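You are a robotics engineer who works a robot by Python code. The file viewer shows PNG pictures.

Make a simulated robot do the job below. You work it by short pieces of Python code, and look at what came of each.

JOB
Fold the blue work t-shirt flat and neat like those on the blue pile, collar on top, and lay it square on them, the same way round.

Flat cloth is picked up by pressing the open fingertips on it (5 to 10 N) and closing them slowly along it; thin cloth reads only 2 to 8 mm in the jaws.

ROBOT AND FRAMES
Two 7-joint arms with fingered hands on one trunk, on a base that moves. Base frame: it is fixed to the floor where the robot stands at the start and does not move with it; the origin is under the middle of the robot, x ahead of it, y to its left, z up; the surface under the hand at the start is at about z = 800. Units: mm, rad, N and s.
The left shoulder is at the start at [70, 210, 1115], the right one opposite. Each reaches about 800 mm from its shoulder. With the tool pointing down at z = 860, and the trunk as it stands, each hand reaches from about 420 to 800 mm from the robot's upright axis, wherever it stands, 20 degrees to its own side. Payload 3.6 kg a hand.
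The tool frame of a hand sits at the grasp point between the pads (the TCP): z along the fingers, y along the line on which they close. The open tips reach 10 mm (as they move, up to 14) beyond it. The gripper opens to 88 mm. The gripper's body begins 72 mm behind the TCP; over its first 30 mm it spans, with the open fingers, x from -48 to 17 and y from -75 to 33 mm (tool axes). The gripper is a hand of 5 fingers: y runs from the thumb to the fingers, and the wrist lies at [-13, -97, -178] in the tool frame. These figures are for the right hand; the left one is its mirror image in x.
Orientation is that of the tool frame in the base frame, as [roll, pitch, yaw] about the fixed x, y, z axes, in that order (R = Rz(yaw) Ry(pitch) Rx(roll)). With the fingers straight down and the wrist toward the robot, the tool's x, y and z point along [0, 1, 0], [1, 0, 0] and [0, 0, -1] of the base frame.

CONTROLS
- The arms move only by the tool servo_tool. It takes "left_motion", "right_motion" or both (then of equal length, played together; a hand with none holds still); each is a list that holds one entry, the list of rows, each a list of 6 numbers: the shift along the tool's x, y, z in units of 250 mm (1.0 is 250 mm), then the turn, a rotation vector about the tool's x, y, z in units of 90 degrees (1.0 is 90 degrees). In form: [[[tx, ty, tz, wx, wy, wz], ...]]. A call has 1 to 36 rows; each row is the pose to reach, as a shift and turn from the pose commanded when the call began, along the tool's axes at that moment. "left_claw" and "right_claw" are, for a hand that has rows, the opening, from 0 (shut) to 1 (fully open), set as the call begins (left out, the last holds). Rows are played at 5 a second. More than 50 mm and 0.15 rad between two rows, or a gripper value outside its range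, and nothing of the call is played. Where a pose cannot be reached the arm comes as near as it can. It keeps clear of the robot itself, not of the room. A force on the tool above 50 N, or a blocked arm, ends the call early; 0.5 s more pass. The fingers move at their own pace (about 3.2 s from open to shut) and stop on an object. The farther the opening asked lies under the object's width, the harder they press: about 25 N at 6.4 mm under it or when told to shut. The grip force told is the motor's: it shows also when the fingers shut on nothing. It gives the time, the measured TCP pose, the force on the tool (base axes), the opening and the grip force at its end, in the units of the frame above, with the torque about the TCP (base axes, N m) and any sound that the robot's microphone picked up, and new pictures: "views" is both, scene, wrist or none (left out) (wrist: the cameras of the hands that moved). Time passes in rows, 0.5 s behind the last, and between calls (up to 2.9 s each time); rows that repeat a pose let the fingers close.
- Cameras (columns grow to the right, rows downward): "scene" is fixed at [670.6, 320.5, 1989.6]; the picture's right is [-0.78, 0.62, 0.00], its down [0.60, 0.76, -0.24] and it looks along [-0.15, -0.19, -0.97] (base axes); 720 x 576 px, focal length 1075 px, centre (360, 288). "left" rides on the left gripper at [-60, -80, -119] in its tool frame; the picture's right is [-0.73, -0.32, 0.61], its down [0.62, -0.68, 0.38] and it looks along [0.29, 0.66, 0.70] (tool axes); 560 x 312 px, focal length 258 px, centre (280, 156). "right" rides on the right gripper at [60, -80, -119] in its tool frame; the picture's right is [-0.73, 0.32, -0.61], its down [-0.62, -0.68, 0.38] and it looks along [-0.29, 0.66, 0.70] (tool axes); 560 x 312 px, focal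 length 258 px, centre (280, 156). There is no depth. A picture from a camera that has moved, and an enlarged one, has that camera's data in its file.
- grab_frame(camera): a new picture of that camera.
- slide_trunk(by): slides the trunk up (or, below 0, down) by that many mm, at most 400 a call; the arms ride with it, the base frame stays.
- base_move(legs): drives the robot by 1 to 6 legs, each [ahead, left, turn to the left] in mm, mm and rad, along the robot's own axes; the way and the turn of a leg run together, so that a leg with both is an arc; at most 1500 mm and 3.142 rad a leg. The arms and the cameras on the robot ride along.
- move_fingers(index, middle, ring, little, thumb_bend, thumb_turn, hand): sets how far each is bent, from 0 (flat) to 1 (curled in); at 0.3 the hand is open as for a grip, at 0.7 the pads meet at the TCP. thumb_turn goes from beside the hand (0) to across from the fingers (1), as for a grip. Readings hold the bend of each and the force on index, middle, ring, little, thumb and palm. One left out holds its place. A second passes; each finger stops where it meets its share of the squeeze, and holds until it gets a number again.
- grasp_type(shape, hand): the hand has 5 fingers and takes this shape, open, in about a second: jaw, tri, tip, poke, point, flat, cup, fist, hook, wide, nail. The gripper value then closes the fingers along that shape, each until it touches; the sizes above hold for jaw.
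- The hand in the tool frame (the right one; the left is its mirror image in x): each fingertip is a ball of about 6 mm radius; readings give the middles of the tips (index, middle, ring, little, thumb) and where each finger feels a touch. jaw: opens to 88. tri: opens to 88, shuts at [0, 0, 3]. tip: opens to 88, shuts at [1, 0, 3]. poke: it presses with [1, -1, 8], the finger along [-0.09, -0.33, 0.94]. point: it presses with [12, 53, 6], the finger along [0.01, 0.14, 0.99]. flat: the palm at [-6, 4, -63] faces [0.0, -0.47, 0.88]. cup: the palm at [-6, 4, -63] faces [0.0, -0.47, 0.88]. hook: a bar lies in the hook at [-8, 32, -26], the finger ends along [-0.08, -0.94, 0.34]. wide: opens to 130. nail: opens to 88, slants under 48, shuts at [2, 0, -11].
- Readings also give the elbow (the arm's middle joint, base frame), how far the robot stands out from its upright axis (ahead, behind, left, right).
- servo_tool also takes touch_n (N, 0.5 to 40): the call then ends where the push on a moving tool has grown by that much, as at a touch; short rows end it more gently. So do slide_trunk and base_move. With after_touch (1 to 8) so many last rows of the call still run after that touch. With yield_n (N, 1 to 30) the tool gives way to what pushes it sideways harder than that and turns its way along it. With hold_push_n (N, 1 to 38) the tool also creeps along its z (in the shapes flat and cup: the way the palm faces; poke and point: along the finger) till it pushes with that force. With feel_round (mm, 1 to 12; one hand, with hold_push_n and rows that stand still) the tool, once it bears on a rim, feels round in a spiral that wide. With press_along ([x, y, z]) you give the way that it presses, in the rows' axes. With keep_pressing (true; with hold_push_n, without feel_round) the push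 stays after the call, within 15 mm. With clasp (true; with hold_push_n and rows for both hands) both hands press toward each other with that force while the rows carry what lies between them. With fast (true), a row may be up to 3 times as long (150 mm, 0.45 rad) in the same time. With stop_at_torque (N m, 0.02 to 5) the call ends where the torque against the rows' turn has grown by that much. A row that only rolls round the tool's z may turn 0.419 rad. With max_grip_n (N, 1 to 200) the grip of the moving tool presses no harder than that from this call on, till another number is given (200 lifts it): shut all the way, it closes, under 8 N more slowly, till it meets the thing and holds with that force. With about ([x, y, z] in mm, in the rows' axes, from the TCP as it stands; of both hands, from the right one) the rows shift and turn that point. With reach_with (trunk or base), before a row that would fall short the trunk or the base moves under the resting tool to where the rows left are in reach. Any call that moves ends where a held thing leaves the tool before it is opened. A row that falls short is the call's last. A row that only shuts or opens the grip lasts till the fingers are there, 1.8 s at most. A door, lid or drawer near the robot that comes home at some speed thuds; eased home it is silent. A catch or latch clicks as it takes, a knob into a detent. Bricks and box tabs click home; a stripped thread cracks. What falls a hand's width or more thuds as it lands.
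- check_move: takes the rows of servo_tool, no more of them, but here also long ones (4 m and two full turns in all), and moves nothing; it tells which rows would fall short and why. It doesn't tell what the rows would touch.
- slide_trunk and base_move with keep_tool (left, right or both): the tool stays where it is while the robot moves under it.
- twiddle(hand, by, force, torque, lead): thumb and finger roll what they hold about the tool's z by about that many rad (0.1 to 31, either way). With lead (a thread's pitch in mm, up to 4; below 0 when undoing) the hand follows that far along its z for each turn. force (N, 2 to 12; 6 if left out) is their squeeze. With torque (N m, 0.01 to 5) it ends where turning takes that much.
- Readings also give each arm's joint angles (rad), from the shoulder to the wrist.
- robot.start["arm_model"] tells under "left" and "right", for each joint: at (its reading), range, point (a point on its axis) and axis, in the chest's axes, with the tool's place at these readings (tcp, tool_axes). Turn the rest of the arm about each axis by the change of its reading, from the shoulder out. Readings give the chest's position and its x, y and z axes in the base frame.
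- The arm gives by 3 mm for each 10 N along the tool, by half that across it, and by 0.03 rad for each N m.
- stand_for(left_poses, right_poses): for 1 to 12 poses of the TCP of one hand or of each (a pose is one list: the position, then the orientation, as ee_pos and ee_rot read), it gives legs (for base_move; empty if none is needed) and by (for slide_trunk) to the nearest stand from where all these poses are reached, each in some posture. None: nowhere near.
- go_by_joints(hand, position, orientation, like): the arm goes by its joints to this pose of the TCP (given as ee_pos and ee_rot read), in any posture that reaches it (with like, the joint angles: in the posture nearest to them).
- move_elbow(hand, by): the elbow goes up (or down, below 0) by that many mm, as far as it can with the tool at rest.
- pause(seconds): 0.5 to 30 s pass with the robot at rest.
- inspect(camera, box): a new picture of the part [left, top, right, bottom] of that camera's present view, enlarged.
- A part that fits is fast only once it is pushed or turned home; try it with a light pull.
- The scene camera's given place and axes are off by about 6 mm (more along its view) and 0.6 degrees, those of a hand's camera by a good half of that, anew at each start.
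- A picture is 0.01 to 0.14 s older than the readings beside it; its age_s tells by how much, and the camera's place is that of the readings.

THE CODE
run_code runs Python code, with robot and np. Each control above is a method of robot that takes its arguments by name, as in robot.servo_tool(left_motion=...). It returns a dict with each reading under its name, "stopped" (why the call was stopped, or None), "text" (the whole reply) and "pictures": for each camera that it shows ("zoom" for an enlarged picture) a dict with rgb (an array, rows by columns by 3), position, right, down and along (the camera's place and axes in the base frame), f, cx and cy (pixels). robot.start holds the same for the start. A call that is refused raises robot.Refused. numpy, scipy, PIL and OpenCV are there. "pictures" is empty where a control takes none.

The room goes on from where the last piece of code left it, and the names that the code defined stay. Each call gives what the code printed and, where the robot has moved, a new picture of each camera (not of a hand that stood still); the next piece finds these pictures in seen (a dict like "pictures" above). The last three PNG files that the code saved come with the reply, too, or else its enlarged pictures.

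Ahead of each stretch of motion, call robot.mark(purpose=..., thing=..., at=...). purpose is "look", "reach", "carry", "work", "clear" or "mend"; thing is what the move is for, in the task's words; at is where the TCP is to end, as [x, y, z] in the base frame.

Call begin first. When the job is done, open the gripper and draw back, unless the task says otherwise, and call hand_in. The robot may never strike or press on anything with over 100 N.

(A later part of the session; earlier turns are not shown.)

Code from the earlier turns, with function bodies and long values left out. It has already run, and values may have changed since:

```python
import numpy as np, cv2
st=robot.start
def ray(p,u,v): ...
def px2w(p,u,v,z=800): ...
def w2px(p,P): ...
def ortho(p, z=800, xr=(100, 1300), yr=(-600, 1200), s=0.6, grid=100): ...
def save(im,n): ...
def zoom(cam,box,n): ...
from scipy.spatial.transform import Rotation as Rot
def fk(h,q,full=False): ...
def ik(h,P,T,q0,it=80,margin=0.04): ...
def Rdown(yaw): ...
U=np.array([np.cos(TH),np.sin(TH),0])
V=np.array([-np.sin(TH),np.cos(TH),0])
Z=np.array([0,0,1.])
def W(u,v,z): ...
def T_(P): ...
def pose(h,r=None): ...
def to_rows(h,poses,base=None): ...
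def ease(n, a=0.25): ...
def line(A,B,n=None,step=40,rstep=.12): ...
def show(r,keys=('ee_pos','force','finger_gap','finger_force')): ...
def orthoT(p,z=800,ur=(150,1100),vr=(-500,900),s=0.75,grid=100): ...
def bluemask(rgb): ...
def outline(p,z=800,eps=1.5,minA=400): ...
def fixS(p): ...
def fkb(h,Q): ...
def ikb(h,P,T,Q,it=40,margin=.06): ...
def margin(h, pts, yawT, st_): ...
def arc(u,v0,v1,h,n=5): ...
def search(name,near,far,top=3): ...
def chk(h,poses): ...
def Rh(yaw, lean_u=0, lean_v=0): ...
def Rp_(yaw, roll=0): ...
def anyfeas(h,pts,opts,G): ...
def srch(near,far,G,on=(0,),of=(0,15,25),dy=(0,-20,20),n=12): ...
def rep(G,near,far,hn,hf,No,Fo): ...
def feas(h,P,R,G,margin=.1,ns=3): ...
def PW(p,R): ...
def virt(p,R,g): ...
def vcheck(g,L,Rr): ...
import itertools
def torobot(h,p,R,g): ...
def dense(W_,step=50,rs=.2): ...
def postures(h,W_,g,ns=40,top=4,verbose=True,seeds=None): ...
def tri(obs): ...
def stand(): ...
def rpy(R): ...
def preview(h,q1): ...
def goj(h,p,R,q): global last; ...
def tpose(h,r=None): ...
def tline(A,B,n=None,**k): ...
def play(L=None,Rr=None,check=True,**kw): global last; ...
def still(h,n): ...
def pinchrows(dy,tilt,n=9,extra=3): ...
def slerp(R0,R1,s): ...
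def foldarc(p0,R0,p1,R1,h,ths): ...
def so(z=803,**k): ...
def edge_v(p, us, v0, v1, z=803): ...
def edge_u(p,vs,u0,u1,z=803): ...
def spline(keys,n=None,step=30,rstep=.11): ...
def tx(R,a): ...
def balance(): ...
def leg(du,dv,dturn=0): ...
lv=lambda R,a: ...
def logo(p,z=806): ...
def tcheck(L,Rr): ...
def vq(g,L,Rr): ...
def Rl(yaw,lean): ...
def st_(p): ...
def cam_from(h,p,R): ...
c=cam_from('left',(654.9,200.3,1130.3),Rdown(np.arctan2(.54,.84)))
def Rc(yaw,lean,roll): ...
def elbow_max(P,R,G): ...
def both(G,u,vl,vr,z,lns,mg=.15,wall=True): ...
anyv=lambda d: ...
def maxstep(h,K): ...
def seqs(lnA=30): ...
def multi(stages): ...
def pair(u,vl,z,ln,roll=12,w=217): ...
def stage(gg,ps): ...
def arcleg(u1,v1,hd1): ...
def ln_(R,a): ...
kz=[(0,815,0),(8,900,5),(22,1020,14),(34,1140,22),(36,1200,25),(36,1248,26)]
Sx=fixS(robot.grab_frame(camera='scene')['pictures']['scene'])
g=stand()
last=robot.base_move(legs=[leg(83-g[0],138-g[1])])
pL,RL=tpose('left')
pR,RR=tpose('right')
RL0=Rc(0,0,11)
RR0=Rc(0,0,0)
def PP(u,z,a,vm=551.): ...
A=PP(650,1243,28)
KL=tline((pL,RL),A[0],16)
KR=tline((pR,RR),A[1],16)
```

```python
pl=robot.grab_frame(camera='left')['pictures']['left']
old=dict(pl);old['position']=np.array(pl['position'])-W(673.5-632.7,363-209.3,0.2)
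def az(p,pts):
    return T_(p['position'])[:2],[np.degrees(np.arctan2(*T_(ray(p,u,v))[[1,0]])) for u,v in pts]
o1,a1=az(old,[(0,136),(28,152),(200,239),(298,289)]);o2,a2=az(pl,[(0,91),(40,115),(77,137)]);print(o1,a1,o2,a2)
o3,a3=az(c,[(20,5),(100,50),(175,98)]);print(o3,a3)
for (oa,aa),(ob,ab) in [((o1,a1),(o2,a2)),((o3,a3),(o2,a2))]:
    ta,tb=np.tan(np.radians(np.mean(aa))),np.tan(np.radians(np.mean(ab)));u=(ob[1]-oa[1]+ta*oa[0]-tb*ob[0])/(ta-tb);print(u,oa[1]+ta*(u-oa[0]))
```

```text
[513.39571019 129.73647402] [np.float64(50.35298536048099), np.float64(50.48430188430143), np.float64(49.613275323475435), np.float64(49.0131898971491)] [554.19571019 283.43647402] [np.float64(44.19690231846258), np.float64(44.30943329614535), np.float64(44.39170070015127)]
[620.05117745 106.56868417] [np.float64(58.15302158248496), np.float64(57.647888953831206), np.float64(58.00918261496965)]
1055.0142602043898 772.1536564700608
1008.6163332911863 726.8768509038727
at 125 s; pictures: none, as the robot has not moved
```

```python
S2=stand()
for mid in [(500,1062,10),(460,1026,8),(430,998,5),(430,998,12)]:
  s2=stage(S2,[PP(660,1243,28,450),PP(648,1243,28),PP(634,1178,24),PP(612,1141,21),PP(560,1112,16),PP(*mid)])
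  for u3,v3,h3 in [(-110,137,29.6),(-160,137,29.6),(-200,150,25)]:
    S3=(u3,v3,h3,S2[3])
    s3=stage(S3,[PP(*mid),PP(380,950,18),PP(320,895,26),PP(292,868,30),PP(250,872,30),PP(230,930,20)])
    print(mid,S3[:3],multi([s2,s3])[:330])
    print('     elbmax',[int(elbow_max(p,R,np.array([S2]))[0]) for p,R in s2[1]],[int(elbow_max(p,R,np.array([S3]))[0]) for p,R in s3[1]])
```

```text
(500, 1062, 10) (-110, 137, 29.6) left hand would fall short: row 7 (row 7: the arm is stretched; short by 8.0 mm and 0.0 rad; another posture of the arm reaches the last pose; with reach_with the robot looks for a place from which the rows are | right hand would fall short: row 9, 10, 11, 12 (row 9: the arm would meet the robot's body; short by 12.0 mm and 0.01
     elbmax [566, 568, 598, 616, 638, 654] [501, 644, 657, 659, 659, 655]
(500, 1062, 10) (-160, 137, 29.6) left hand would fall short: row 7, 8 (row 7: the arm is stretched; short by 59.0 mm and 0.0 rad; another posture of the arm reaches the last pose; with reach_with the robot looks for a place from which the rows | right hand would fall short: row 10, 11, 12 (row 10: the arm would meet the robot's body; short by 16.0 mm and 0.035 
     elbmax [566, 568, 598, 616, 638, 654] [500, 622, 648, 653, 659, 659]
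(500, 1062, 10) (-200, 150, 25) left hand would fall short: row 7, 8 (row 7: the arm is stretched; short by 71.0 mm and 0.035 rad; another posture of the arm reaches the last pose; with reach_with the robot looks for a place from which the ro | right hand would fall short: row 7, 11, 12 (row 7: the arm is stretched; short by 19.0 mm and 0.0 rad; another postur
     elbmax [566, 568, 598, 616, 638, 654] [508, 625, 657, 664, 672, 675]
(460, 1026, 8) (-110, 137, 29.6) right hand would fall short: row 9, 10, 11, 12 (row 9: the arm would meet the robot's body; short by 12.0 mm and 0.017 rad; no clear posture reaches the last pose from here; it does with the base 0.0 mm ahead a
     elbmax [566, 568, 598, 616, 638, 659] [571, 644, 657, 659, 659, 655]
(460, 1026, 8) (-160, 137, 29.6) left hand would fall short: row 7 (row 7: the arm is stretched; short by 18.0 mm and 0.0 rad; another posture of the arm reaches the last pose; with reach_with the robot looks for a place from which the rows ar | right hand would fall short: row 10, 11, 12 (row 10: the arm would meet the robot's body; short by 16.0 mm and 0.035 
     elbmax [566, 568, 598, 616, 638, 659] [501, 622, 648, 653, 659, 659]
(460, 1026, 8) (-200, 150, 25) left hand would fall short: row 7 (row 7: the arm is stretched; short by 32.0 mm and 0.017 rad; another posture of the arm reaches the last pose; with reach_with the robot looks for a place from which the rows  | right hand would fall short: row 11, 12 (row 11: the arm would meet the robot's body; short by 38.0 mm and 0.0 rad; a
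     elbmax [566, 568, 598, 616, 638, 659] [508, 625, 657, 664, 672, 675]
(430, 998, 5) (-110, 137, 29.6) right hand would fall short: row 9, 10, 11, 12 (row 9: the arm would meet the robot's body; short by 12.0 mm and 0.017 rad; no clear posture reaches the last pose from here; it does with the base 0.0 mm ahead a
     elbmax [566, 568, 598, 616, 638, 659] [596, 644, 657, 659, 659, 655]
(430, 998, 5) (-160, 137, 29.6) right hand would fall short: row 10, 11, 12 (row 10: the arm would meet the robot's body; short by 16.0 mm and 0.035 rad; the last pose is in reach with the trunk moved by -150.0 mm; with reach_with the robot l
     elbmax [566, 568, 598, 616, 638, 659] [501, 622, 648, 653, 659, 659]
(430, 998, 5) (-200, 150, 25) left hand would fall short: row 7 (row 7: the arm is stretched; short by 9.0 mm and 0.0 rad; another posture of the arm reaches the last pose; with reach_with the robot looks for a place from which the rows are | right hand would fall short: row 11, 12 (row 11: the arm would meet the robot's body; short by 38.0 mm and 0.0 rad; a
     elbmax [566, 568, 598, 616, 638, 659] [509, 625, 657, 664, 672, 675]
(430, 998, 12) (-110, 137, 29.6) right hand would fall short: row 6, 9, 10, 11, 12 (row 6: the arm would meet the robot's body; short by 9.0 mm and 0.0 rad; no clear posture reaches the last pose from here; it does with the base 0.0 mm ahead a
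     elbmax [566, 568, 598, 616, 638, 658] [612, 644, 657, 659, 659, 655]
(430, 998, 12) (-160, 137, 29.6) right hand would fall short: row 6, 10, 11, 12 (row 6: the arm would meet the robot's body; short by 9.0 mm and 0.0 rad; the last pose is in reach with the trunk moved by -150.0 mm; with reach_with the robot lo
     elbmax [566, 568, 598, 616, 638, 658] [564, 622, 648, 653, 659, 659]
(430, 998, 12) (-200, 150, 25) right hand would fall short: row 6, 11, 12 (row 6: the arm would meet the robot's body; short by 9.0 mm and 0.0 rad; another posture of the arm reaches the last pose; with reach_with the robot looks for a place
     elbmax [566, 568, 598, 616, 638, 658] [546, 625, 657, 664, 672, 675]
at 125 s; pictures: scene
```

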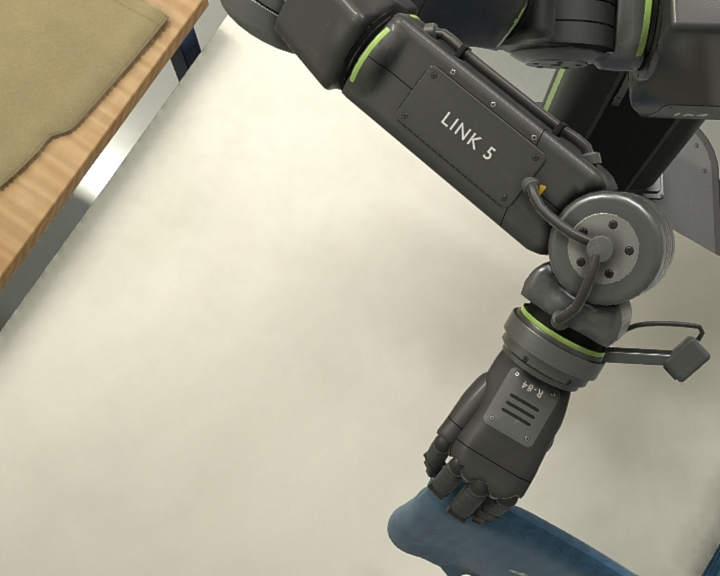

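```python
ks=[(tpose('left'),tpose('right')),PP(665,1244,27,400),PP(655,1243,28,520),PP(648,1240,28)]
KL=spline([k[0] for k in ks],16,rstep=9);KR=spline([k[1] for k in ks],16,rstep=9)
ks=[ks[-1],PP(636,1180,24),PP(612,1141,21),PP(560,1112,16),PP(530,1088,13)]
KL+=spline([k[0] for k in ks],17,rstep=9);KR+=spline([k[1] for k in ks],17,rstep=9)
print(maxstep('left',KL),maxstep('right',KR))
play(KL,KR,views='both');print(last['left_joint angles'],last['right_joint angles'],T_(last['left_elbow']))
```

```text
(23.2, 0.022) (23.2, 0.022)
t 132.8 stopped: None
left uvz [ 529.8  665.9 1088. ] ydir [0.97 0.   0.23] zdir [ 0.22  0.19 -0.96] F [-0.1, 0.0, -0.7] gap 0.0 gf 24.8
right uvz [ 529.9  438.8 1087.8] ydir [ 0.97 -0.    0.22] zdir [ 0.22 -0.   -0.97] F [0.3, 0.5, -0.8] gap 0.0 gf 25.1
[1.92, 0.885, -1.686, 1.517, 1.464, -0.892, 0.164] [2.386, -0.091, -2.114, 1.51, 1.625, -1.417, 1.934] [ 105.09281921  646.86667819 1186.1       ]
at 133 s; pictures: scene, right, left
```

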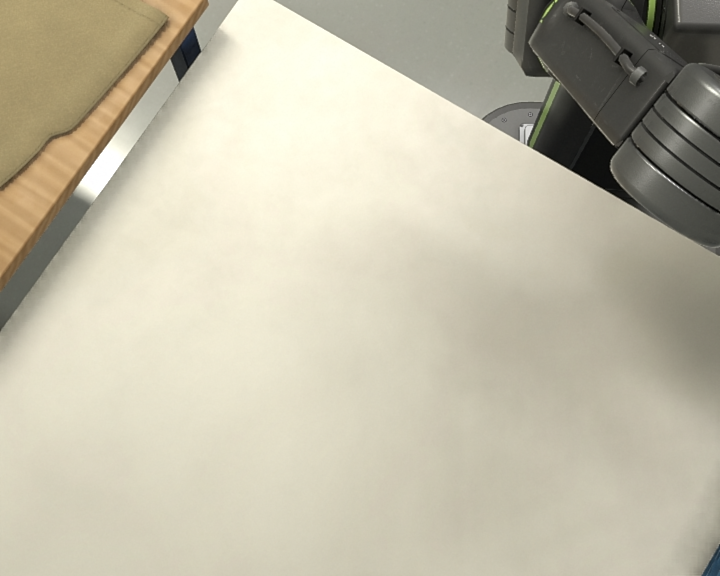

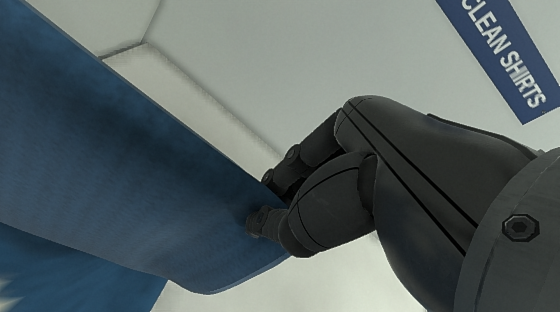

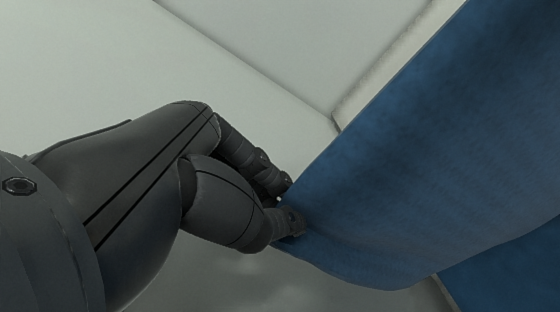

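```python
pl=robot.grab_frame(camera='left')['pictures']['left'];pr=robot.grab_frame(camera='right')['pictures']['right']
print('corner',tri([(pl,332,118),(pr,146,43)]))
p_,t_,pts,axs=fk('left',np.array(last['left_joint angles']),True);print('elbow axis',T_(np.array(last['chest axes']).T@axs[3]).round(2))
S2=stand();mid=(425,994,4)
s2=stage(S2,[PP(480,1045,9),PP(*mid)])
for S3 in [(-170,125,29.6),(-185,130,27),(-175,120,26),(-200,125,24),(-160,120,33)]:
    S3=S3+(S2[3],)
    for le in (22,28):
        s3=stage(S3,[PP(*mid),PP(380,950,15),PP(320,895,le-3),PP(290,868,le),PP(275,868,le)])
        print(S3[:3],le,multi([s2,s3])[:260],max(int(elbow_max(p,R,np.array([S3]))[0]) for p,R in s3[1]))
z=zoom('right',[0,200,320,312],'z1.png');z=zoom('left',[260,200,560,312],'z2.png')
```

```text
corner (array([1018.9,  721.6,  781.9]), [array([-0.9, -0.8]), array([-0.9,  1.1])])
elbow axis [ 0.19  0.19 -0.96]
(-170, 125, 29.6) 22 left hand would fall short: row 3 (row 3: the arm is stretched; short by 8.0 mm and 0.0 rad; another posture of the arm reaches the last pose; with reach_with the robot looks for a place from which the rows are 641
(-170, 125, 29.6) 28 left hand would fall short: row 3 (row 3: the arm is stretched; short by 8.0 mm and 0.0 rad; another posture of the arm reaches the last pose; with reach_with the robot looks for a place from which the rows are | right hand would fall short: row 6, 7 (row 6: t 642
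(-185, 130, 27) 22 left hand would fall short: row 3 (row 3: the arm is stretched; short by 10.0 mm and 0.0 rad; another posture of the arm reaches the last pose; with reach_with the robot looks for a place from which the rows ar 647
(-185, 130, 27) 28 left hand would fall short: row 3 (row 3: the arm is stretched; short by 10.0 mm and 0.0 rad; another posture of the arm reaches the last pose; with reach_with the robot looks for a place from which the rows ar | right hand would fall short: row 7 (row 7: the  648
(-175, 120, 26) 22 every row is in reach 640
(-175, 120, 26) 28 right hand would fall short: row 6, 7 (row 6: the arm would meet the robot's body; short by 14.0 mm and 0.017 rad; no clear posture reaches the last pose from here; it does with the base 0.0 mm ahead and 100.0  641
(-200, 125, 24) 22 left hand would fall short: row 3 (row 3: the arm is stretched; short by 14.0 mm and 0.0 rad; another posture of the arm reaches the last pose; with reach_with the robot looks for a place from which the rows ar 643
(-200, 125, 24) 28 left hand would fall short: row 3 (row 3: the arm is stretched; short by 14.0 mm and 0.0 rad; another posture of the arm reaches the last pose; with reach_with the robot looks for a place from which the rows ar | right hand would fall short: row 7 (row 7: the  644
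(-160, 120, 33) 22 left hand would fall short: row 3 (row 3: the arm is stretched; short by 16.0 mm and 0.0 rad; another posture of the arm reaches the last pose; with reach_with the robot looks for a place from which the rows ar 633
(-160, 120, 33) 28 left hand would fall short: row 3 (row 3: the arm is stretched; short by 16.0 mm and 0.0 rad; another posture of the arm reaches the last pose; with reach_with the robot looks for a place from which the rows ar | right hand would fall short: row 7 (row 7: the  634
at 137 s; pictures: scene, z1.png, z2.png
```

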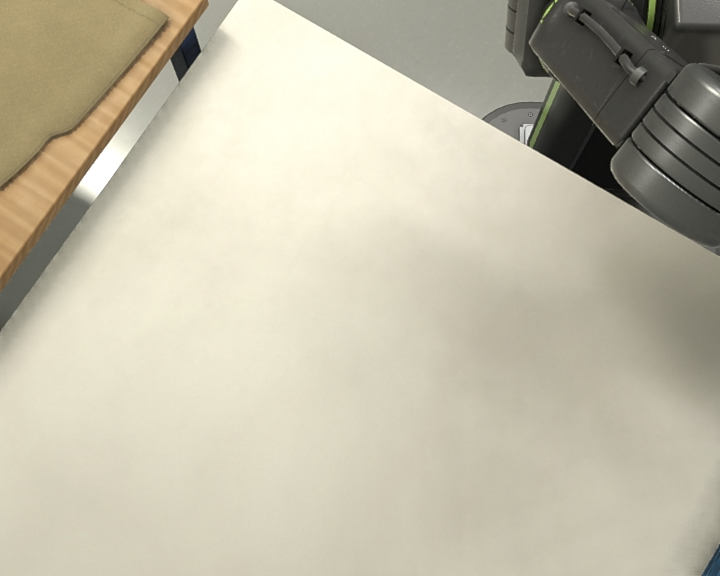

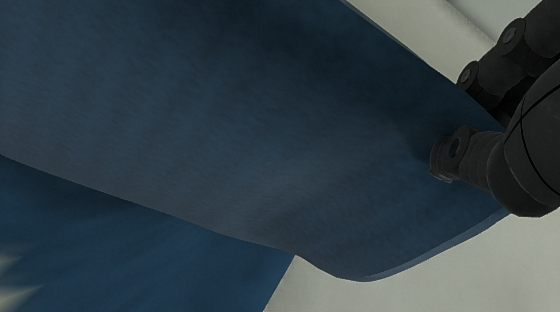

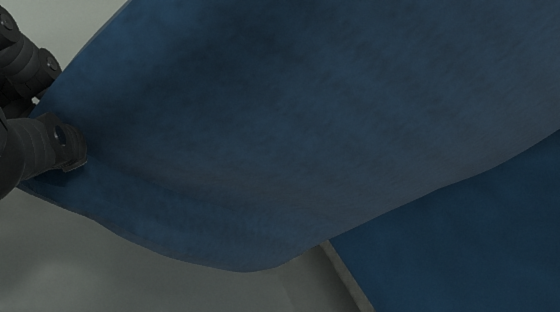

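```python
cur=(tpose('left'),tpose('right'))
for u3,v3,h3 in itertools.product((-60,-80,-100),(105,125),(22,28,34)):
    S3=(u3,v3,h3,S2[3]);res=[]
    for le in (5,15):
        s3=stage(S3,[cur,PP(450,1017,10),PP(380,950,8),PP(320,895,le),PP(290,868,le)])
        t=multi([s3]);res.append('OK' if t.startswith('every') else ' / '.join(x.split('(1 is')[0][:70] for x in t.split(' | ')))
    print(S3[:3],max(int(elbow_max(p,R,np.array([S3]))[0]) for p,R in s3[1]),res)
```

```text
(-60, 105, 22) 630 ['right hand would fall short: row 4, 5 (row 4: the arm would meet the r', 'right hand would fall short: row 4, 5 (row 4: the arm would meet the r']
(-60, 105, 28) 628 ['OK', 'right hand would fall short: row 4, 5 (row 4: the arm would meet the r']
(-60, 105, 34) 623 ['left hand would fall short: row 1 (row 1: the arm is stretched; short ', 'left hand would fall short: row 1 (row 1: the arm is stretched; short  / right hand would fall short: row 5 (row 5: the arm would meet the robo']
(-60, 125, 22) 650 ['right hand would fall short: row 5 (row 5: the arm would meet the robo', 'right hand would fall short: row 4, 5 (row 4: the arm would meet the r']
(-60, 125, 28) 648 ['OK', 'right hand would fall short: row 4, 5 (row 4: the arm would meet the r']
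(-60, 125, 34) 643 ['left hand would fall short: row 1 (row 1: the arm is stretched; short ', 'left hand would fall short: row 1 (row 1: the arm is stretched; short  / right hand would fall short: row 5 (row 5: the arm would meet the robo']
(-80, 105, 22) 631 ['right hand would fall short: row 5 (row 5: the arm would meet the robo', 'right hand would fall short: row 4, 5 (row 4: the arm would meet the r']
(-80, 105, 28) 628 ['left hand would fall short: row 1 (row 1: the arm is stretched; short ', 'left hand would fall short: row 1 (row 1: the arm is stretched; short  / right hand would fall short: row 5 (row 5: the arm would meet the robo']
(-80, 105, 34) 623 ['left hand would fall short: row 1, 2 (row 1: the arm is stretched; sho', 'left hand would fall short: row 1, 2 (row 1: the arm is stretched; sho']
(-80, 125, 22) 651 ['OK', 'right hand would fall short: row 4, 5 (row 4: the arm would meet the r']
(-80, 125, 28) 648 ['left hand would fall short: row 1 (row 1: the arm is stretched; short ', 'left hand would fall short: row 1 (row 1: the arm is stretched; short  / right hand would fall short: row 5 (row 5: the arm would meet the robo']
(-80, 125, 34) 643 ['left hand would fall short: row 1 (row 1: the arm is stretched; short ', 'left hand would fall short: row 1 (row 1: the arm is stretched; short ']
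(-100, 105, 22) 631 ['left hand would fall short: row 1 (row 1: the arm is stretched; short  / right hand would fall short: row 1 (row 1: joint 2 at its end ', 'left hand would fall short: row 1 (row 1: the arm is stretched; short  / right hand would fall short: row 1, 4, 5 (row 1: joint 2 at its end ']
(-100, 105, 28) 628 ['left hand would fall short: row 1, 2 (row 1: the arm is stretched; sho', 'left hand would fall short: row 1, 2 (row 1: the arm is stretched; sho / right hand would fall short: row 5 (row 5: the arm would meet the robo']
(-100, 105, 34) 621 ['left hand would fall short: row 1, 2 (row 1: the arm is stretched; sho', 'left hand would fall short: row 1, 2 (row 1: the arm is stretched; sho']
(-100, 125, 22) 651 ['OK', 'right hand would fall short: row 5 (row 5: the arm would meet the robo']
(-100, 125, 28) 648 ['left hand would fall short: row 1 (row 1: the arm is stretched; short ', 'left hand would fall short: row 1 (row 1: the arm is stretched; short ']
(-100, 125, 34) 641 ['left hand would fall short: row 1, 2 (row 1: the arm is stretched; sho', 'left hand would fall short: row 1, 2 (row 1: the arm is stretched; sho']
at 141 s; pictures: scene
```

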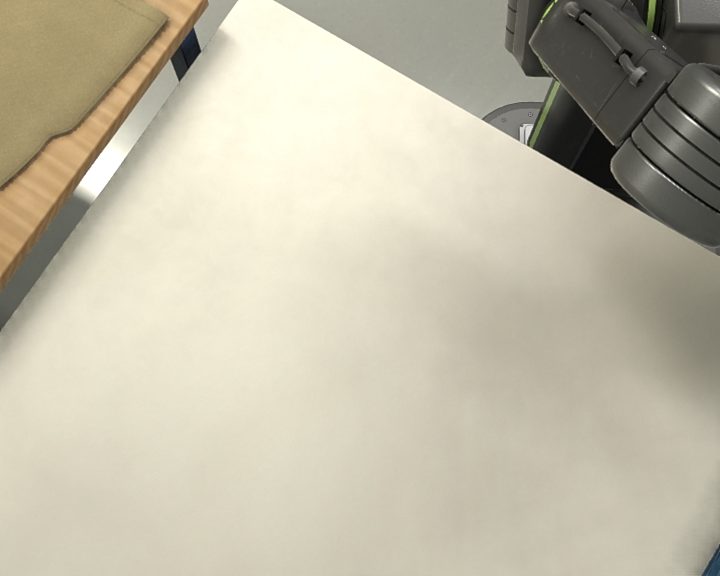

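```python
last=robot.base_move(legs=[arcleg(-45,110,28)],keep_tool='both');show(last);print(stand(),T_(last['left_elbow']))
ks=[(tpose('left'),tpose('right')),PP(470,1035,11),PP(400,968,9),PP(350,922,9)]
KL=spline([k[0] for k in ks],16,rstep=9);KR=spline([k[1] for k in ks],16,rstep=9)
print(maxstep('left',KL),maxstep('right',KR),max(int(elbow_max(p,R,np.array([stand()]))[0]) for p,R in KL))
play(KL,KR,views='both');print(last['left_joint angles'],last['right_joint angles'],T_(last['left_elbow']))
```

```text
t 144.5 stopped: None
left uvz [ 531.1  666.4 1087.2] ydir [0.97 0.   0.22] zdir [ 0.22  0.19 -0.96] F [0.3, 0.5, -1.2] gap 0.0 gf 25.3
right uvz [ 530.8  439.4 1086.8] ydir [ 0.97 -0.    0.22] zdir [ 0.22 -0.01 -0.97] F [-0.1, 0.1, -0.6] gap 0.0 gf 25.3
(np.float64(-43.45415518269287), np.float64(110.1174663591496), np.float64(27.96034040238417), 1114.8) [ 124.48240259  542.47777046 1177.        ]
(18.7, 0.008) (18.6, 0.008) 633
t 148.3 stopped: None
left uvz [349.  663.9 921.8] ydir [ 0.99 -0.    0.16] zdir [ 0.16  0.19 -0.97] F [1.1, 0.7, -0.7] gap 0.0 gf 25.1
right uvz [349.7 437.5 922.2] ydir [ 0.99 -0.    0.16] zdir [ 0.16 -0.   -0.99] F [1.2, 0.5, -0.5] gap 0.0 gf 25.3
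[1.614, 1.119, -1.726, 1.691, 1.229, -0.677, 0.209] [2.023, -0.286, -2.124, 1.475, 1.421, -1.424, 2.225] [ -67.52567056  632.44943183 1117.        ]
at 148 s; pictures: scene, right, left
```

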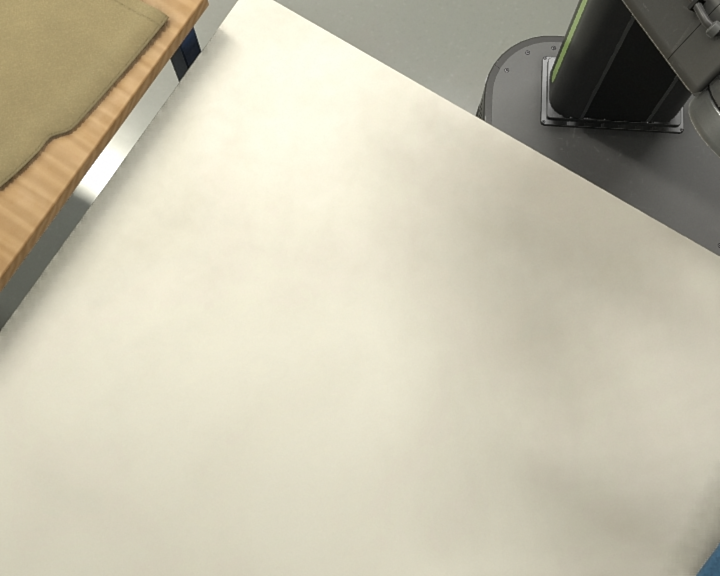

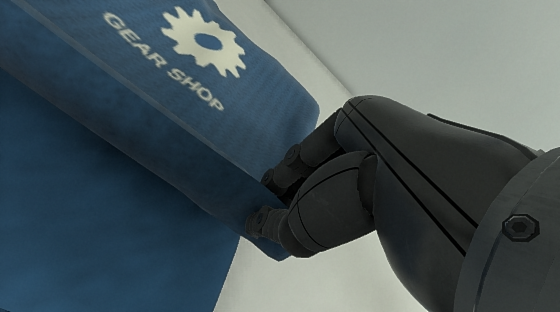

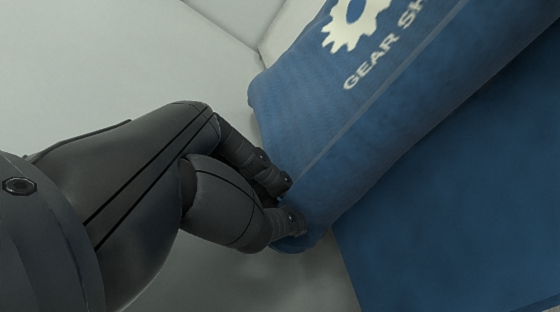

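```python
pl=robot.grab_frame(camera='left')['pictures']['left'];pr=robot.grab_frame(camera='right')['pictures']['right']
print('logo',tri([(pl,356,9),(pr,208,42)]),'G',tri([(pl,351,83),(pr,113,22)]))
save(np.hstack([orthoT(p,860,(250,760),(360,760),1.3,50) for p in (pl,pr)]),'o.png')
z=zoom('scene',[640,512,720,576],'z1.png')
Sx=fixS(robot.grab_frame(camera='scene')['pictures']['scene']);print([edge_v(Sx,[545,560],380,450,z) for z in (843,860)],edge_v(fixS(S2_:=st['pictures']['scene']),[545,560],380,450,805))
print(edge_v(pr,[280,300,320,340],380,450,843),edge_v(pl,[280,300,320,340],730,650,843))
```

```text
logo (array([505.5, 546.4, 883.1]), [array([ 0., -0.]), array([-0.,  0.])]) G (array([432.2, 594.5, 882.9]), [array([0.8, 0.5]), array([ 0.4, -0.9])])
[[(545, 400.5), (560, 398.5)], [(545, 396.5), (560, 394.5)]] [(545, 412.0), (560, 411.5)]
[(280, None), (300, 437.0), (320, 413.0), (340, 413.5)] [(280, None), (300, 680.5), (320, 693.0), (340, 691.5)]
at 149 s; pictures: o.png, z1.png
```

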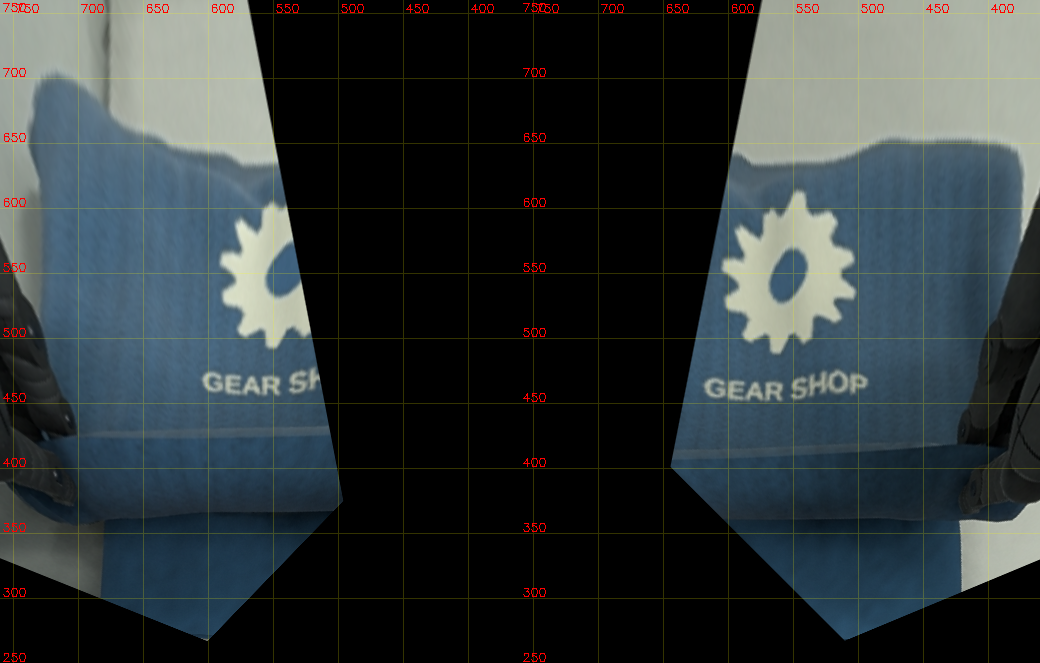

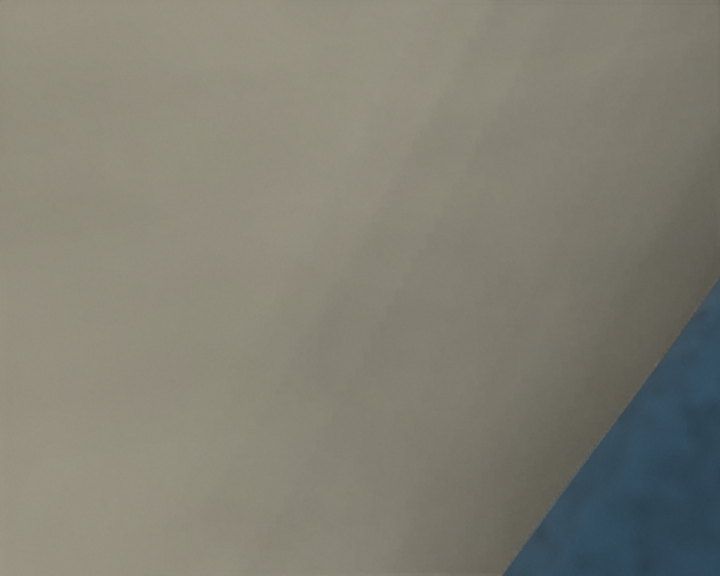

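```python
cur=(tpose('left'),tpose('right'))
for S3 in [(-200,122,27),(-220,122,27),(-240,125,25),(-225,115,30)]:
    S3=S3+(stand()[3],)
    for le in (28,35):
        s3=stage(S3,[cur,PP(322,893,20,553),PP(291,870,le,554),PP(245,875,le-8,550),PP(235,960,8,535)])
        print(S3[:3],le,multi([s3])[:230],max(int(elbow_max(p,R,np.array([S3]))[0]) for p,R in s3[1]))
```

```text
(-200, 122, 27) 28 every row is in reach 642
(-200, 122, 27) 35 right hand would fall short: row 3, 4 (row 3: joint 2, 6 at its end (1 is at the shoulder); short by 8.0 mm and 0.052 rad; another posture of the arm reaches the last pose; with reach_with the robot looks for a 643
(-220, 122, 27) 28 every row is in reach 638
(-220, 122, 27) 35 right hand would fall short: row 4 (row 4: the arm would meet the robot's body; short by 33.0 mm and 0.087 rad; another posture of the arm reaches the last pose; with reach_with the robot looks for a place from 640
(-240, 125, 25) 28 every row is in reach 639
(-240, 125, 25) 35 every row is in reach 641
(-225, 115, 30) 28 every row is in reach 624
(-225, 115, 30) 35 every row is in reach 627
at 149 s; pictures: scene
```

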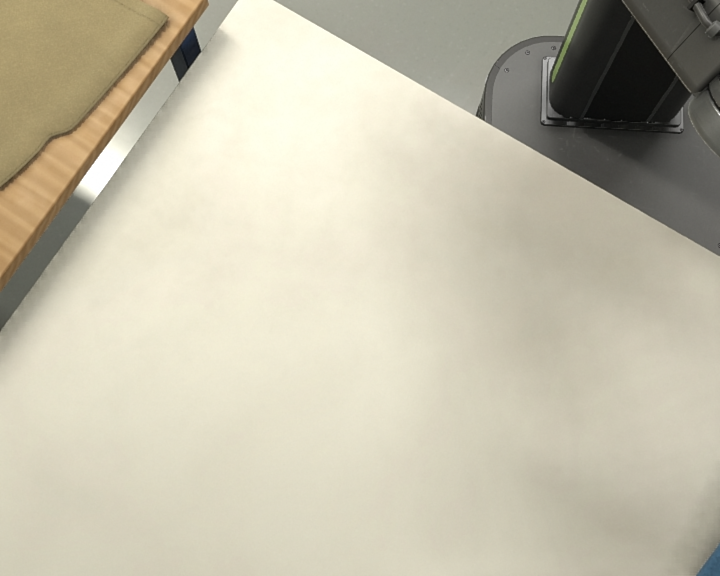

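```python
last=robot.base_move(legs=[arcleg(-220,116,29)],keep_tool='both');show(last);print(stand(),T_(last['left_elbow']))
ks=[(tpose('left'),tpose('right')),PP(326,896,19,553),PP(306,878,27,554),PP(298,873,30,554)]
KL=spline([k[0] for k in ks],11,rstep=9);KR=spline([k[1] for k in ks],11,rstep=9)
print(maxstep('left',KL),maxstep('right',KR))
play(KL,KR,views='both');print(T_(last['left_elbow']))
pl=robot.grab_frame(camera='left')['pictures']['left'];pr=robot.grab_frame(camera='right')['pictures']['right']
Sx=fixS(robot.grab_frame(camera='scene')['pictures']['scene']);print([edge_v(Sx,[545,560],380,450,z) for z in (843,860)])
```

```text
t 153.5 stopped: None
left uvz [352.  666.  921.2] ydir [0.99 0.   0.16] zdir [ 0.15  0.19 -0.97] F [0.1, 0.7, -0.6] gap 0.0 gf 25.4
right uvz [352.5 439.8 921.4] ydir [ 0.99 -0.    0.16] zdir [ 0.16  0.   -0.99] F [0.6, -0.2, -0.2] gap 0.0 gf 24.2
(np.float64(-215.62379477071366), np.float64(116.21871247211939), np.float64(29.10625599264582), 1114.5) [ -55.80042865  560.45277425 1101.        ]
(8.1, 0.042) (8.1, 0.042)
t 156.3 stopped: None
left uvz [298.1 666.6 877.2] ydir [ 0.86 -0.    0.51] zdir [ 0.5   0.19 -0.85] F [4.0, 2.5, 7.0] gap 0.0 gf 25.3
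right uvz [299.8 440.1 876.7] ydir [0.86 0.   0.51] zdir [ 0.51  0.   -0.86] F [4.3, 2.9, 8.1] gap 0.0 gf 25.1
[-163.37224432  613.22875812 1037.        ]
[[(545, 398.5), (560, 397.0)], [(545, 394.5), (560, 392.5)]]
at 156 s; pictures: scene, right, left
```

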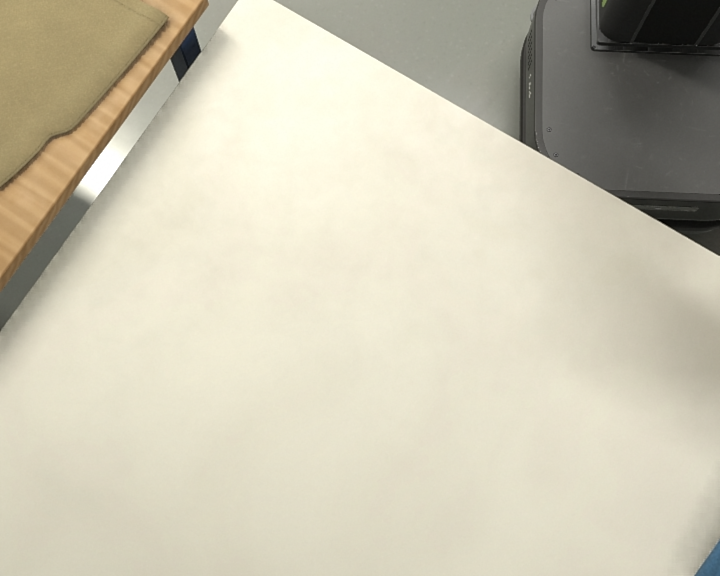

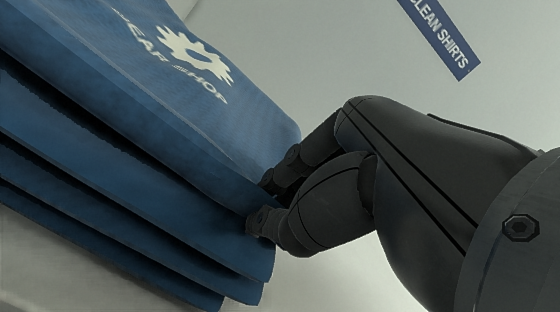

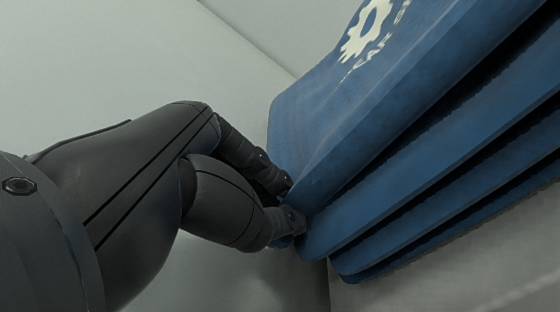

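```python
zr=zoom('right',[160,150,340,312],'z1.png');zl=zoom('left',[240,150,420,312],'z2.png')
zr2=zoom('right',[90,0,320,130],'z3.png')
print('logo',tri([(pl,369,22),(pr,198,55)]))
print(T_(pl['position']),T_(pr['position']))
```

```text
logo (array([457.3, 549.4, 881.9]), [array([-0.3, -0.2]), array([-0.1,  0.2])])
[174.74247686 584.8771211  926.9       ] [169.66966977 499.82345199 939.4       ]
at 156 s; pictures: z1.png, z2.png, z3.png
```

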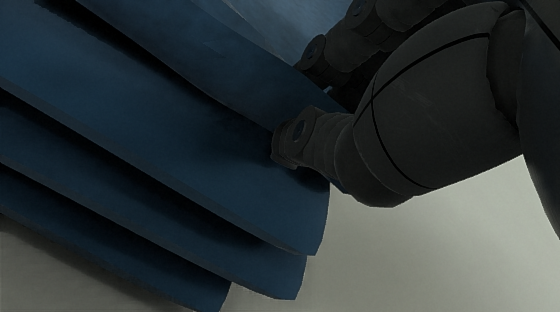

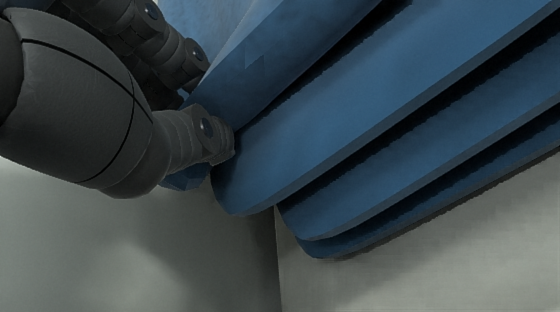

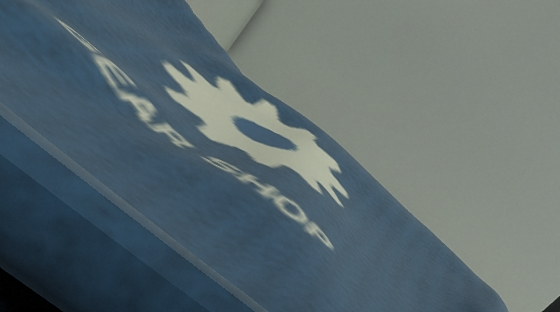

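```python
def atv(p,u,v,vv):
    d=T_(ray(p,u,v));o=T_(p['position']);return (o+d*(vv-o[1])/d[1]).round()
print('pile corners',atv(zr,315,255,416),atv(zl,228,214,688))
robot.mark(purpose="clear",thing="folded t-shirt on the blue pile",at=list(map(float,W(255,635,1020))))
ks=[(tpose('left'),tpose('right')),PP(296,882,29,553.5),PP(292,887,28,553)]
KL=spline([k[0] for k in ks],6,rstep=9);KR=spline([k[1] for k in ks],6,rstep=9)
ks=[ks[-1],PP(268,889,26,552),PP(244,900,21,549),PP(240,955,10,540),(((255,635,1020),ln_(RL0,0)),((255,440,1020),ln_(RR0,0)))]
KL+=spline([k[0] for k in ks],16,step=15);KR+=spline([k[1] for k in ks],16,step=15)
print(maxstep('left',KL),maxstep('right',KR),max(int(elbow_max(p,R,np.array([stand()]))[0]) for p,R in KL))
play(KL,KR,left_claw=.35,right_claw=.35,views='both');print(T_(last['left_elbow']))
pl=robot.grab_frame(camera='left')['pictures']['left'];pr=robot.grab_frame(camera='right')['pictures']['right']
save(np.hstack([orthoT(p,875,(220,720),(360,760),1.3,50) for p in (pl,pr)]),'o.png')
```

```text
pile corners [279. 416. 846.] [288. 688. 846.]
(15.0, 0.046) (14.9, 0.046) 630
t 161.2 stopped: None
left uvz [ 254.9  635.9 1016.5] ydir [ 1. -0. -0.] zdir [-0.    0.19 -0.98] F [-0.1, 0.3, -0.6] gap 30.8 gf 0.1
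right uvz [ 254.6  440.5 1017.1] ydir [ 1.   -0.   -0.01] zdir [-0.01  0.   -1.  ] F [0.6, -0.2, -0.8] gap 32.4 gf 0.1
[-134.02743654  609.24350325 1156.        ]
at 161 s; pictures: scene, right, left, o.png
```

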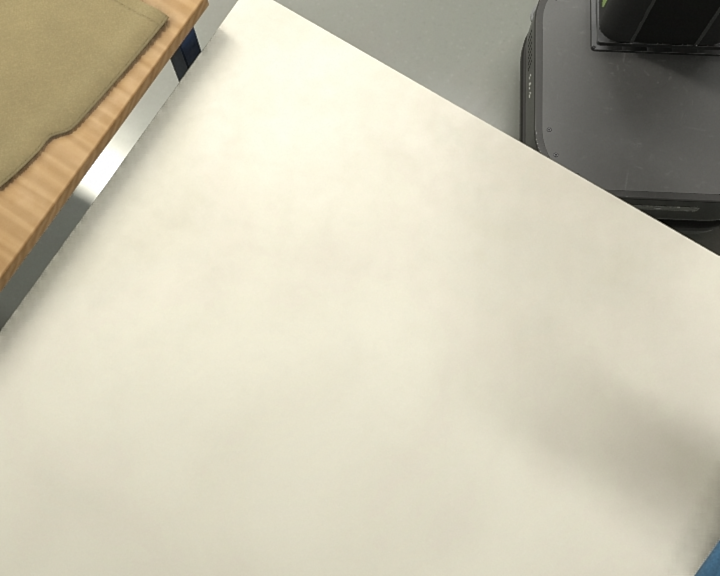

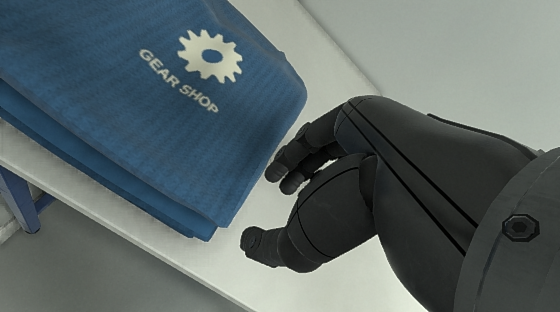

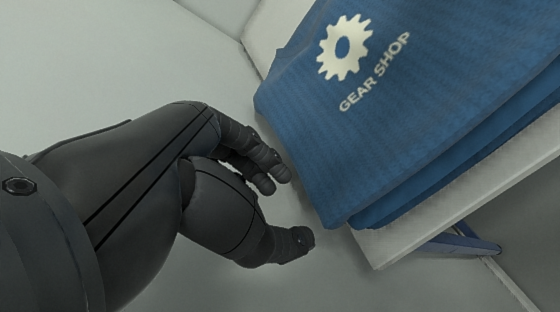

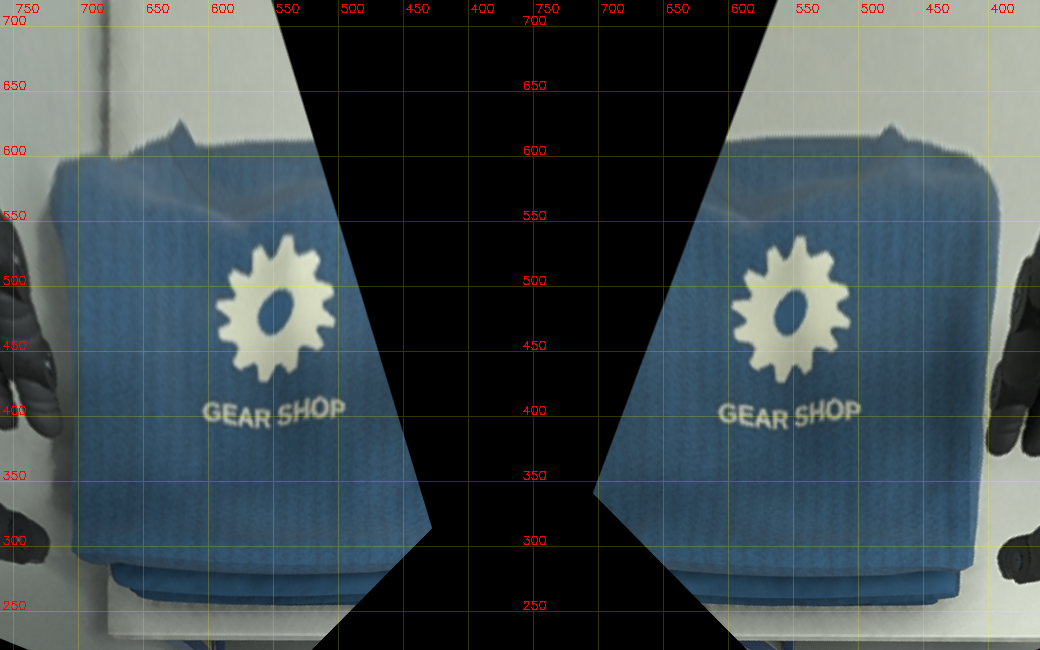

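```python
A1=robot.inspect(camera='left',box=[240,0,460,123])['pictures']['zoom'];B1=robot.inspect(camera='right',box=[110,0,330,123])['pictures']['zoom']
A2=robot.inspect(camera='left',box=[240,120,560,298])['pictures']['zoom'];B2=robot.inspect(camera='right',box=[0,80,320,258])['pictures']['zoom']
save(np.vstack([np.hstack([A1['rgb'],B1['rgb']]),np.hstack([A2['rgb'],B2['rgb']])]),'z1.png')
print('logo',tri([(pl,342,48),(pr,211,56)]))
# plane sweep
ur,vr=(270,640),(480,640);sc=2
def gray(p,z): return cv2.cvtColor(orthoT(p,z,ur,vr,sc,0),cv2.COLOR_RGB2GRAY).astype('f4')
zs=np.arange(850,905,1.5);sco=[]
for z in zs:
    a_,b_=gray(A1,z),gray(B1,z);ok=(a_>0)&(b_>0)
    a_=a_-cv2.GaussianBlur(a_,(0,0),8);b_=b_-cv2.GaussianBlur(b_,(0,0),8);f=lambda x:cv2.GaussianBlur(x,(0,0),12)
    sco.append(np.where(cv2.erode(ok.astype('u1'),np.ones((25,25)))>0,f(a_*b_)/np.sqrt(f(a_*a_)*f(b_*b_)+1e-3),-1))
sco=np.array(sco);H=zs[sco.argmax(0)];Q=sco.max(0)
for u in range(620,349,-20):
    print(u,' '.join((f'{H[int((ur[1]-u)*sc),int((vr[1]-v)*sc)]:4.0f}' if Q[int((ur[1]-u)*sc),int((vr[1]-v)*sc)]>.6 else '   .') for v in range(630,489,-15)))
```

```text
logo (array([454. , 549. , 895.8]), [array([0.1, 0. ]), array([ 0. , -0.1])])
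620    .    .    .    .    .    .    .    .    .    .
600    .    .    .    .    .    .    .    .    .    .
580    .    .    .    .    .    .    .    .    .    .
560    .    .  876    .    .    .    .    .    .    .
540    .    .    .  882    .    .    .    .    .    .
520    .    .    .    .  890  894  895  892    .    .
500    .    .    .  889  892  894  898  895  892    .
480    .    .  888  888  888  894  894  894  890    .
460    .    .  889  888  888  889  896  894  890  888
440    .  894  890  888  888  886  895  894  892  890
420    .  895  890  886  884  886  890  894  894  889
400    .    .  890  889  886  884  889  892  892  890
380    .    .  892  889  884  884  888  890  892    .
360    .    .    .    .  886  884    .    .    .    .
at 161 s; pictures: z1.png
```

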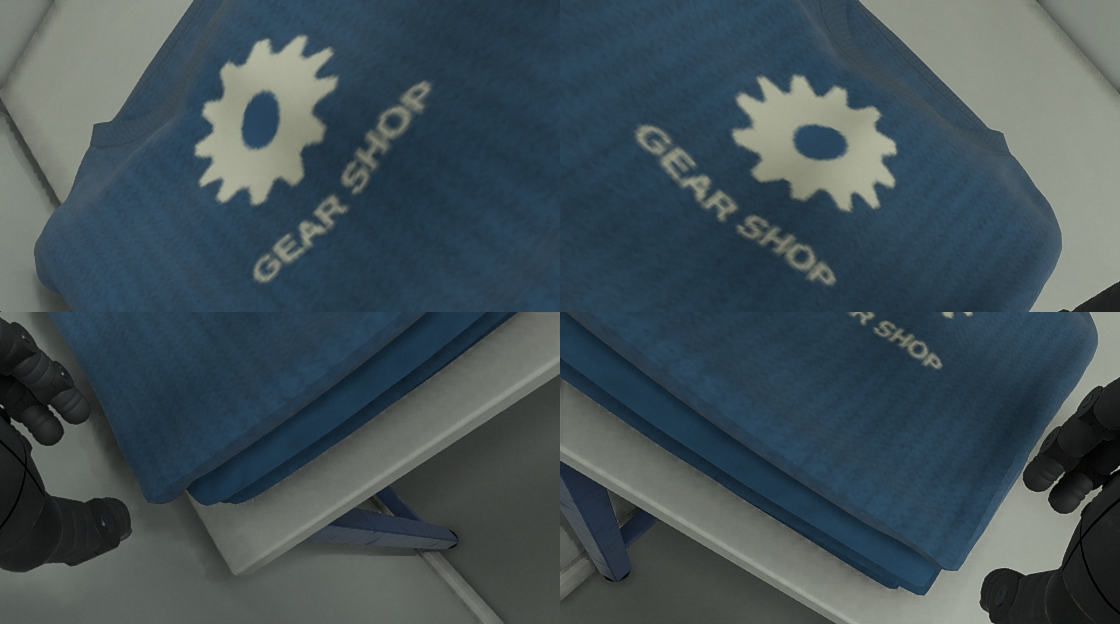

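```python
PL_top,PR_top=pl,pr
goal=((490,215,880),tx(Rdown(np.radians(55)),-np.radians(0)))
Rg=Rdown(np.radians(55));Rg=Rot.from_rotvec(-np.radians(20)*np.array([-np.sin(np.radians(55)),np.cos(np.radians(55)),0])).as_matrix()@Rg
print(Rg[:,2])
KR=spline([tpose('right'),((340,300,990),slerp(tpose('right')[1],Rg,.5)),((490,215,880),Rg)],16)
print(maxstep('right',KR),tcheck(None,KR))
robot.mark(purpose="look",thing="side of the folded t-shirt on the pile",at=list(map(float,W(490,215,880))))
play(None,KR,views='wrist')
ps=robot.grab_frame(camera='right')['pictures']['right']
z=zoom('right',[0,0,340,190],'z1.png')
```

```text
[ 0.19617469  0.2801665  -0.93969262]
(30.5, 0.087) every row is in reach
t 165.5 stopped: None
left uvz [ 255.5  634.9 1016.6] ydir [ 1. -0. -0.] zdir [-0.    0.19 -0.98] F [0.4, 0.5, -0.6] gap 30.8 gf 0.0
right uvz [490.8 215.5 879.8] ydir [0.54 0.77 0.34] zdir [ 0.19  0.28 -0.94] F [0.3, -0.3, 0.2] gap 32.4 gf 0.0
at 165 s; pictures: scene, right, z1.png
```

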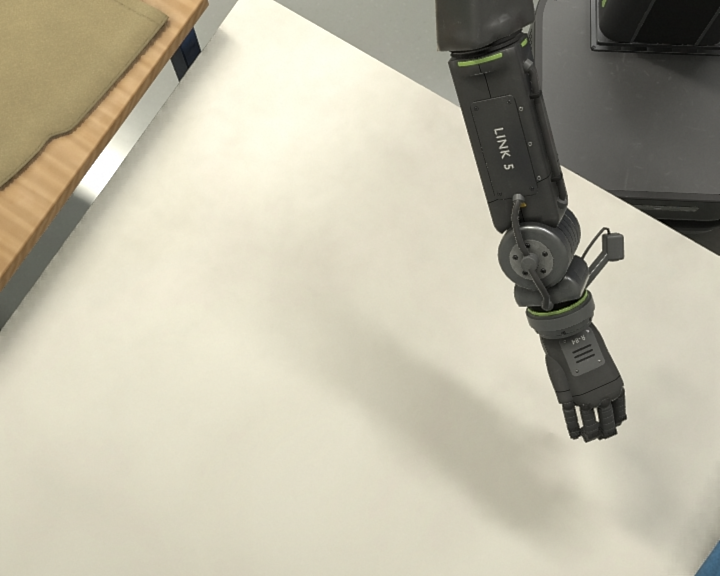

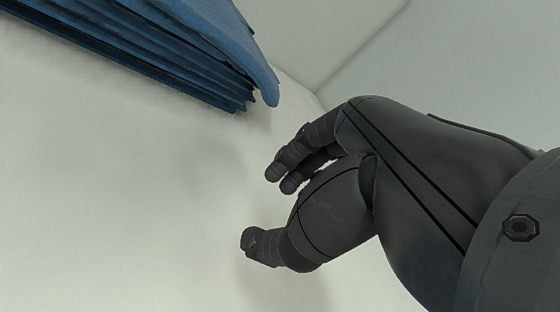

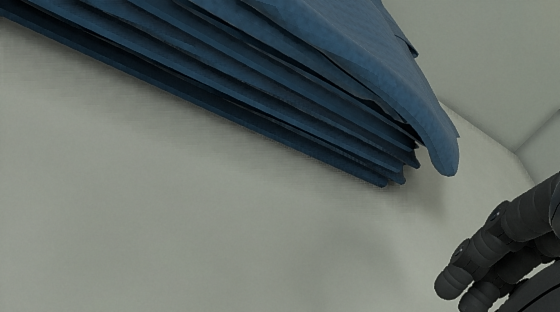

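```python
def sideview(p,v,ur=(330,700),zr=(785,925),s=3):
    H=int((zr[1]-zr[0])*s);Wd=int((ur[1]-ur[0])*s)
    Zs=zr[1]-(np.arange(H)+.5)/s;Us=ur[0]+(np.arange(Wd)+.5)/s;ZZ,UU=np.meshgrid(Zs,Us,indexing='ij')
    uv,a=w2px(p,UU[...,None]*U+v*V+ZZ[...,None]*Z);uv[a<=1]=-100
    im=cv2.remap(np.ascontiguousarray(p['rgb']),uv[...,0].astype('f4')-.5,uv[...,1].astype('f4')-.5,cv2.INTER_CUBIC)
    im=(255*(im/255.)**.65).astype('u1');ov=im.copy()
    for z in range(800,zr[1],20): r=int((zr[1]-z)*s);cv2.line(ov,(0,r),(Wd,r),(255,255,0),1);cv2.putText(im,str(z),(2,r-2),0,.4,(255,0,0),1);cv2.putText(ov,str(z),(2,r-2),0,.4,(255,0,0),1)
    for u in range(350,ur[1],50): c=int((u-ur[0])*s);cv2.line(ov,(c,0),(c,H),(255,255,0),1);cv2.putText(im,str(u),(c+2,12),0,.4,(255,0,0),1);cv2.putText(ov,str(u),(c+2,12),0,.4,(255,0,0),1)
    return cv2.addWeighted(ov,.2,im,.8,0)
print(T_(ps['position']))
q=robot.inspect(camera='right',box=[60,0,300,134])['pictures']['zoom'];save(sideview(q,410),'o.png')
q2_=robot.inspect(camera='right',box=[170,0,310,120])['pictures']['zoom'];save((255*(cv2.resize(q2_['rgb'],None,fx=2,fy=2)/255.)**.6).astype('u1'),'z1.png')
q3_=robot.inspect(camera='left',box=[235,20,345,130])['pictures']['zoom'];save((255*(cv2.resize(q3_['rgb'],None,fx=2,fy=2)/255.)**.6).astype('u1'),'z2.png')
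print('collar tip R',tri([(ps,253,33),(B1,442,131)]),tri([(ps,279,83),(B1,442,131)]))
```

```text
[375.29827614 154.38304288 965.4       ]
collar tip R (array([570.6, 479.3, 897.6]), [array([ 5.9, -2.2]), array([-9.6,  9. ])]) (array([655.5, 474.3, 855.5]), [array([ 1. , -0.3]), array([-1.7,  1.5])])
at 165 s; pictures: o.png, z1.png, z2.png
```

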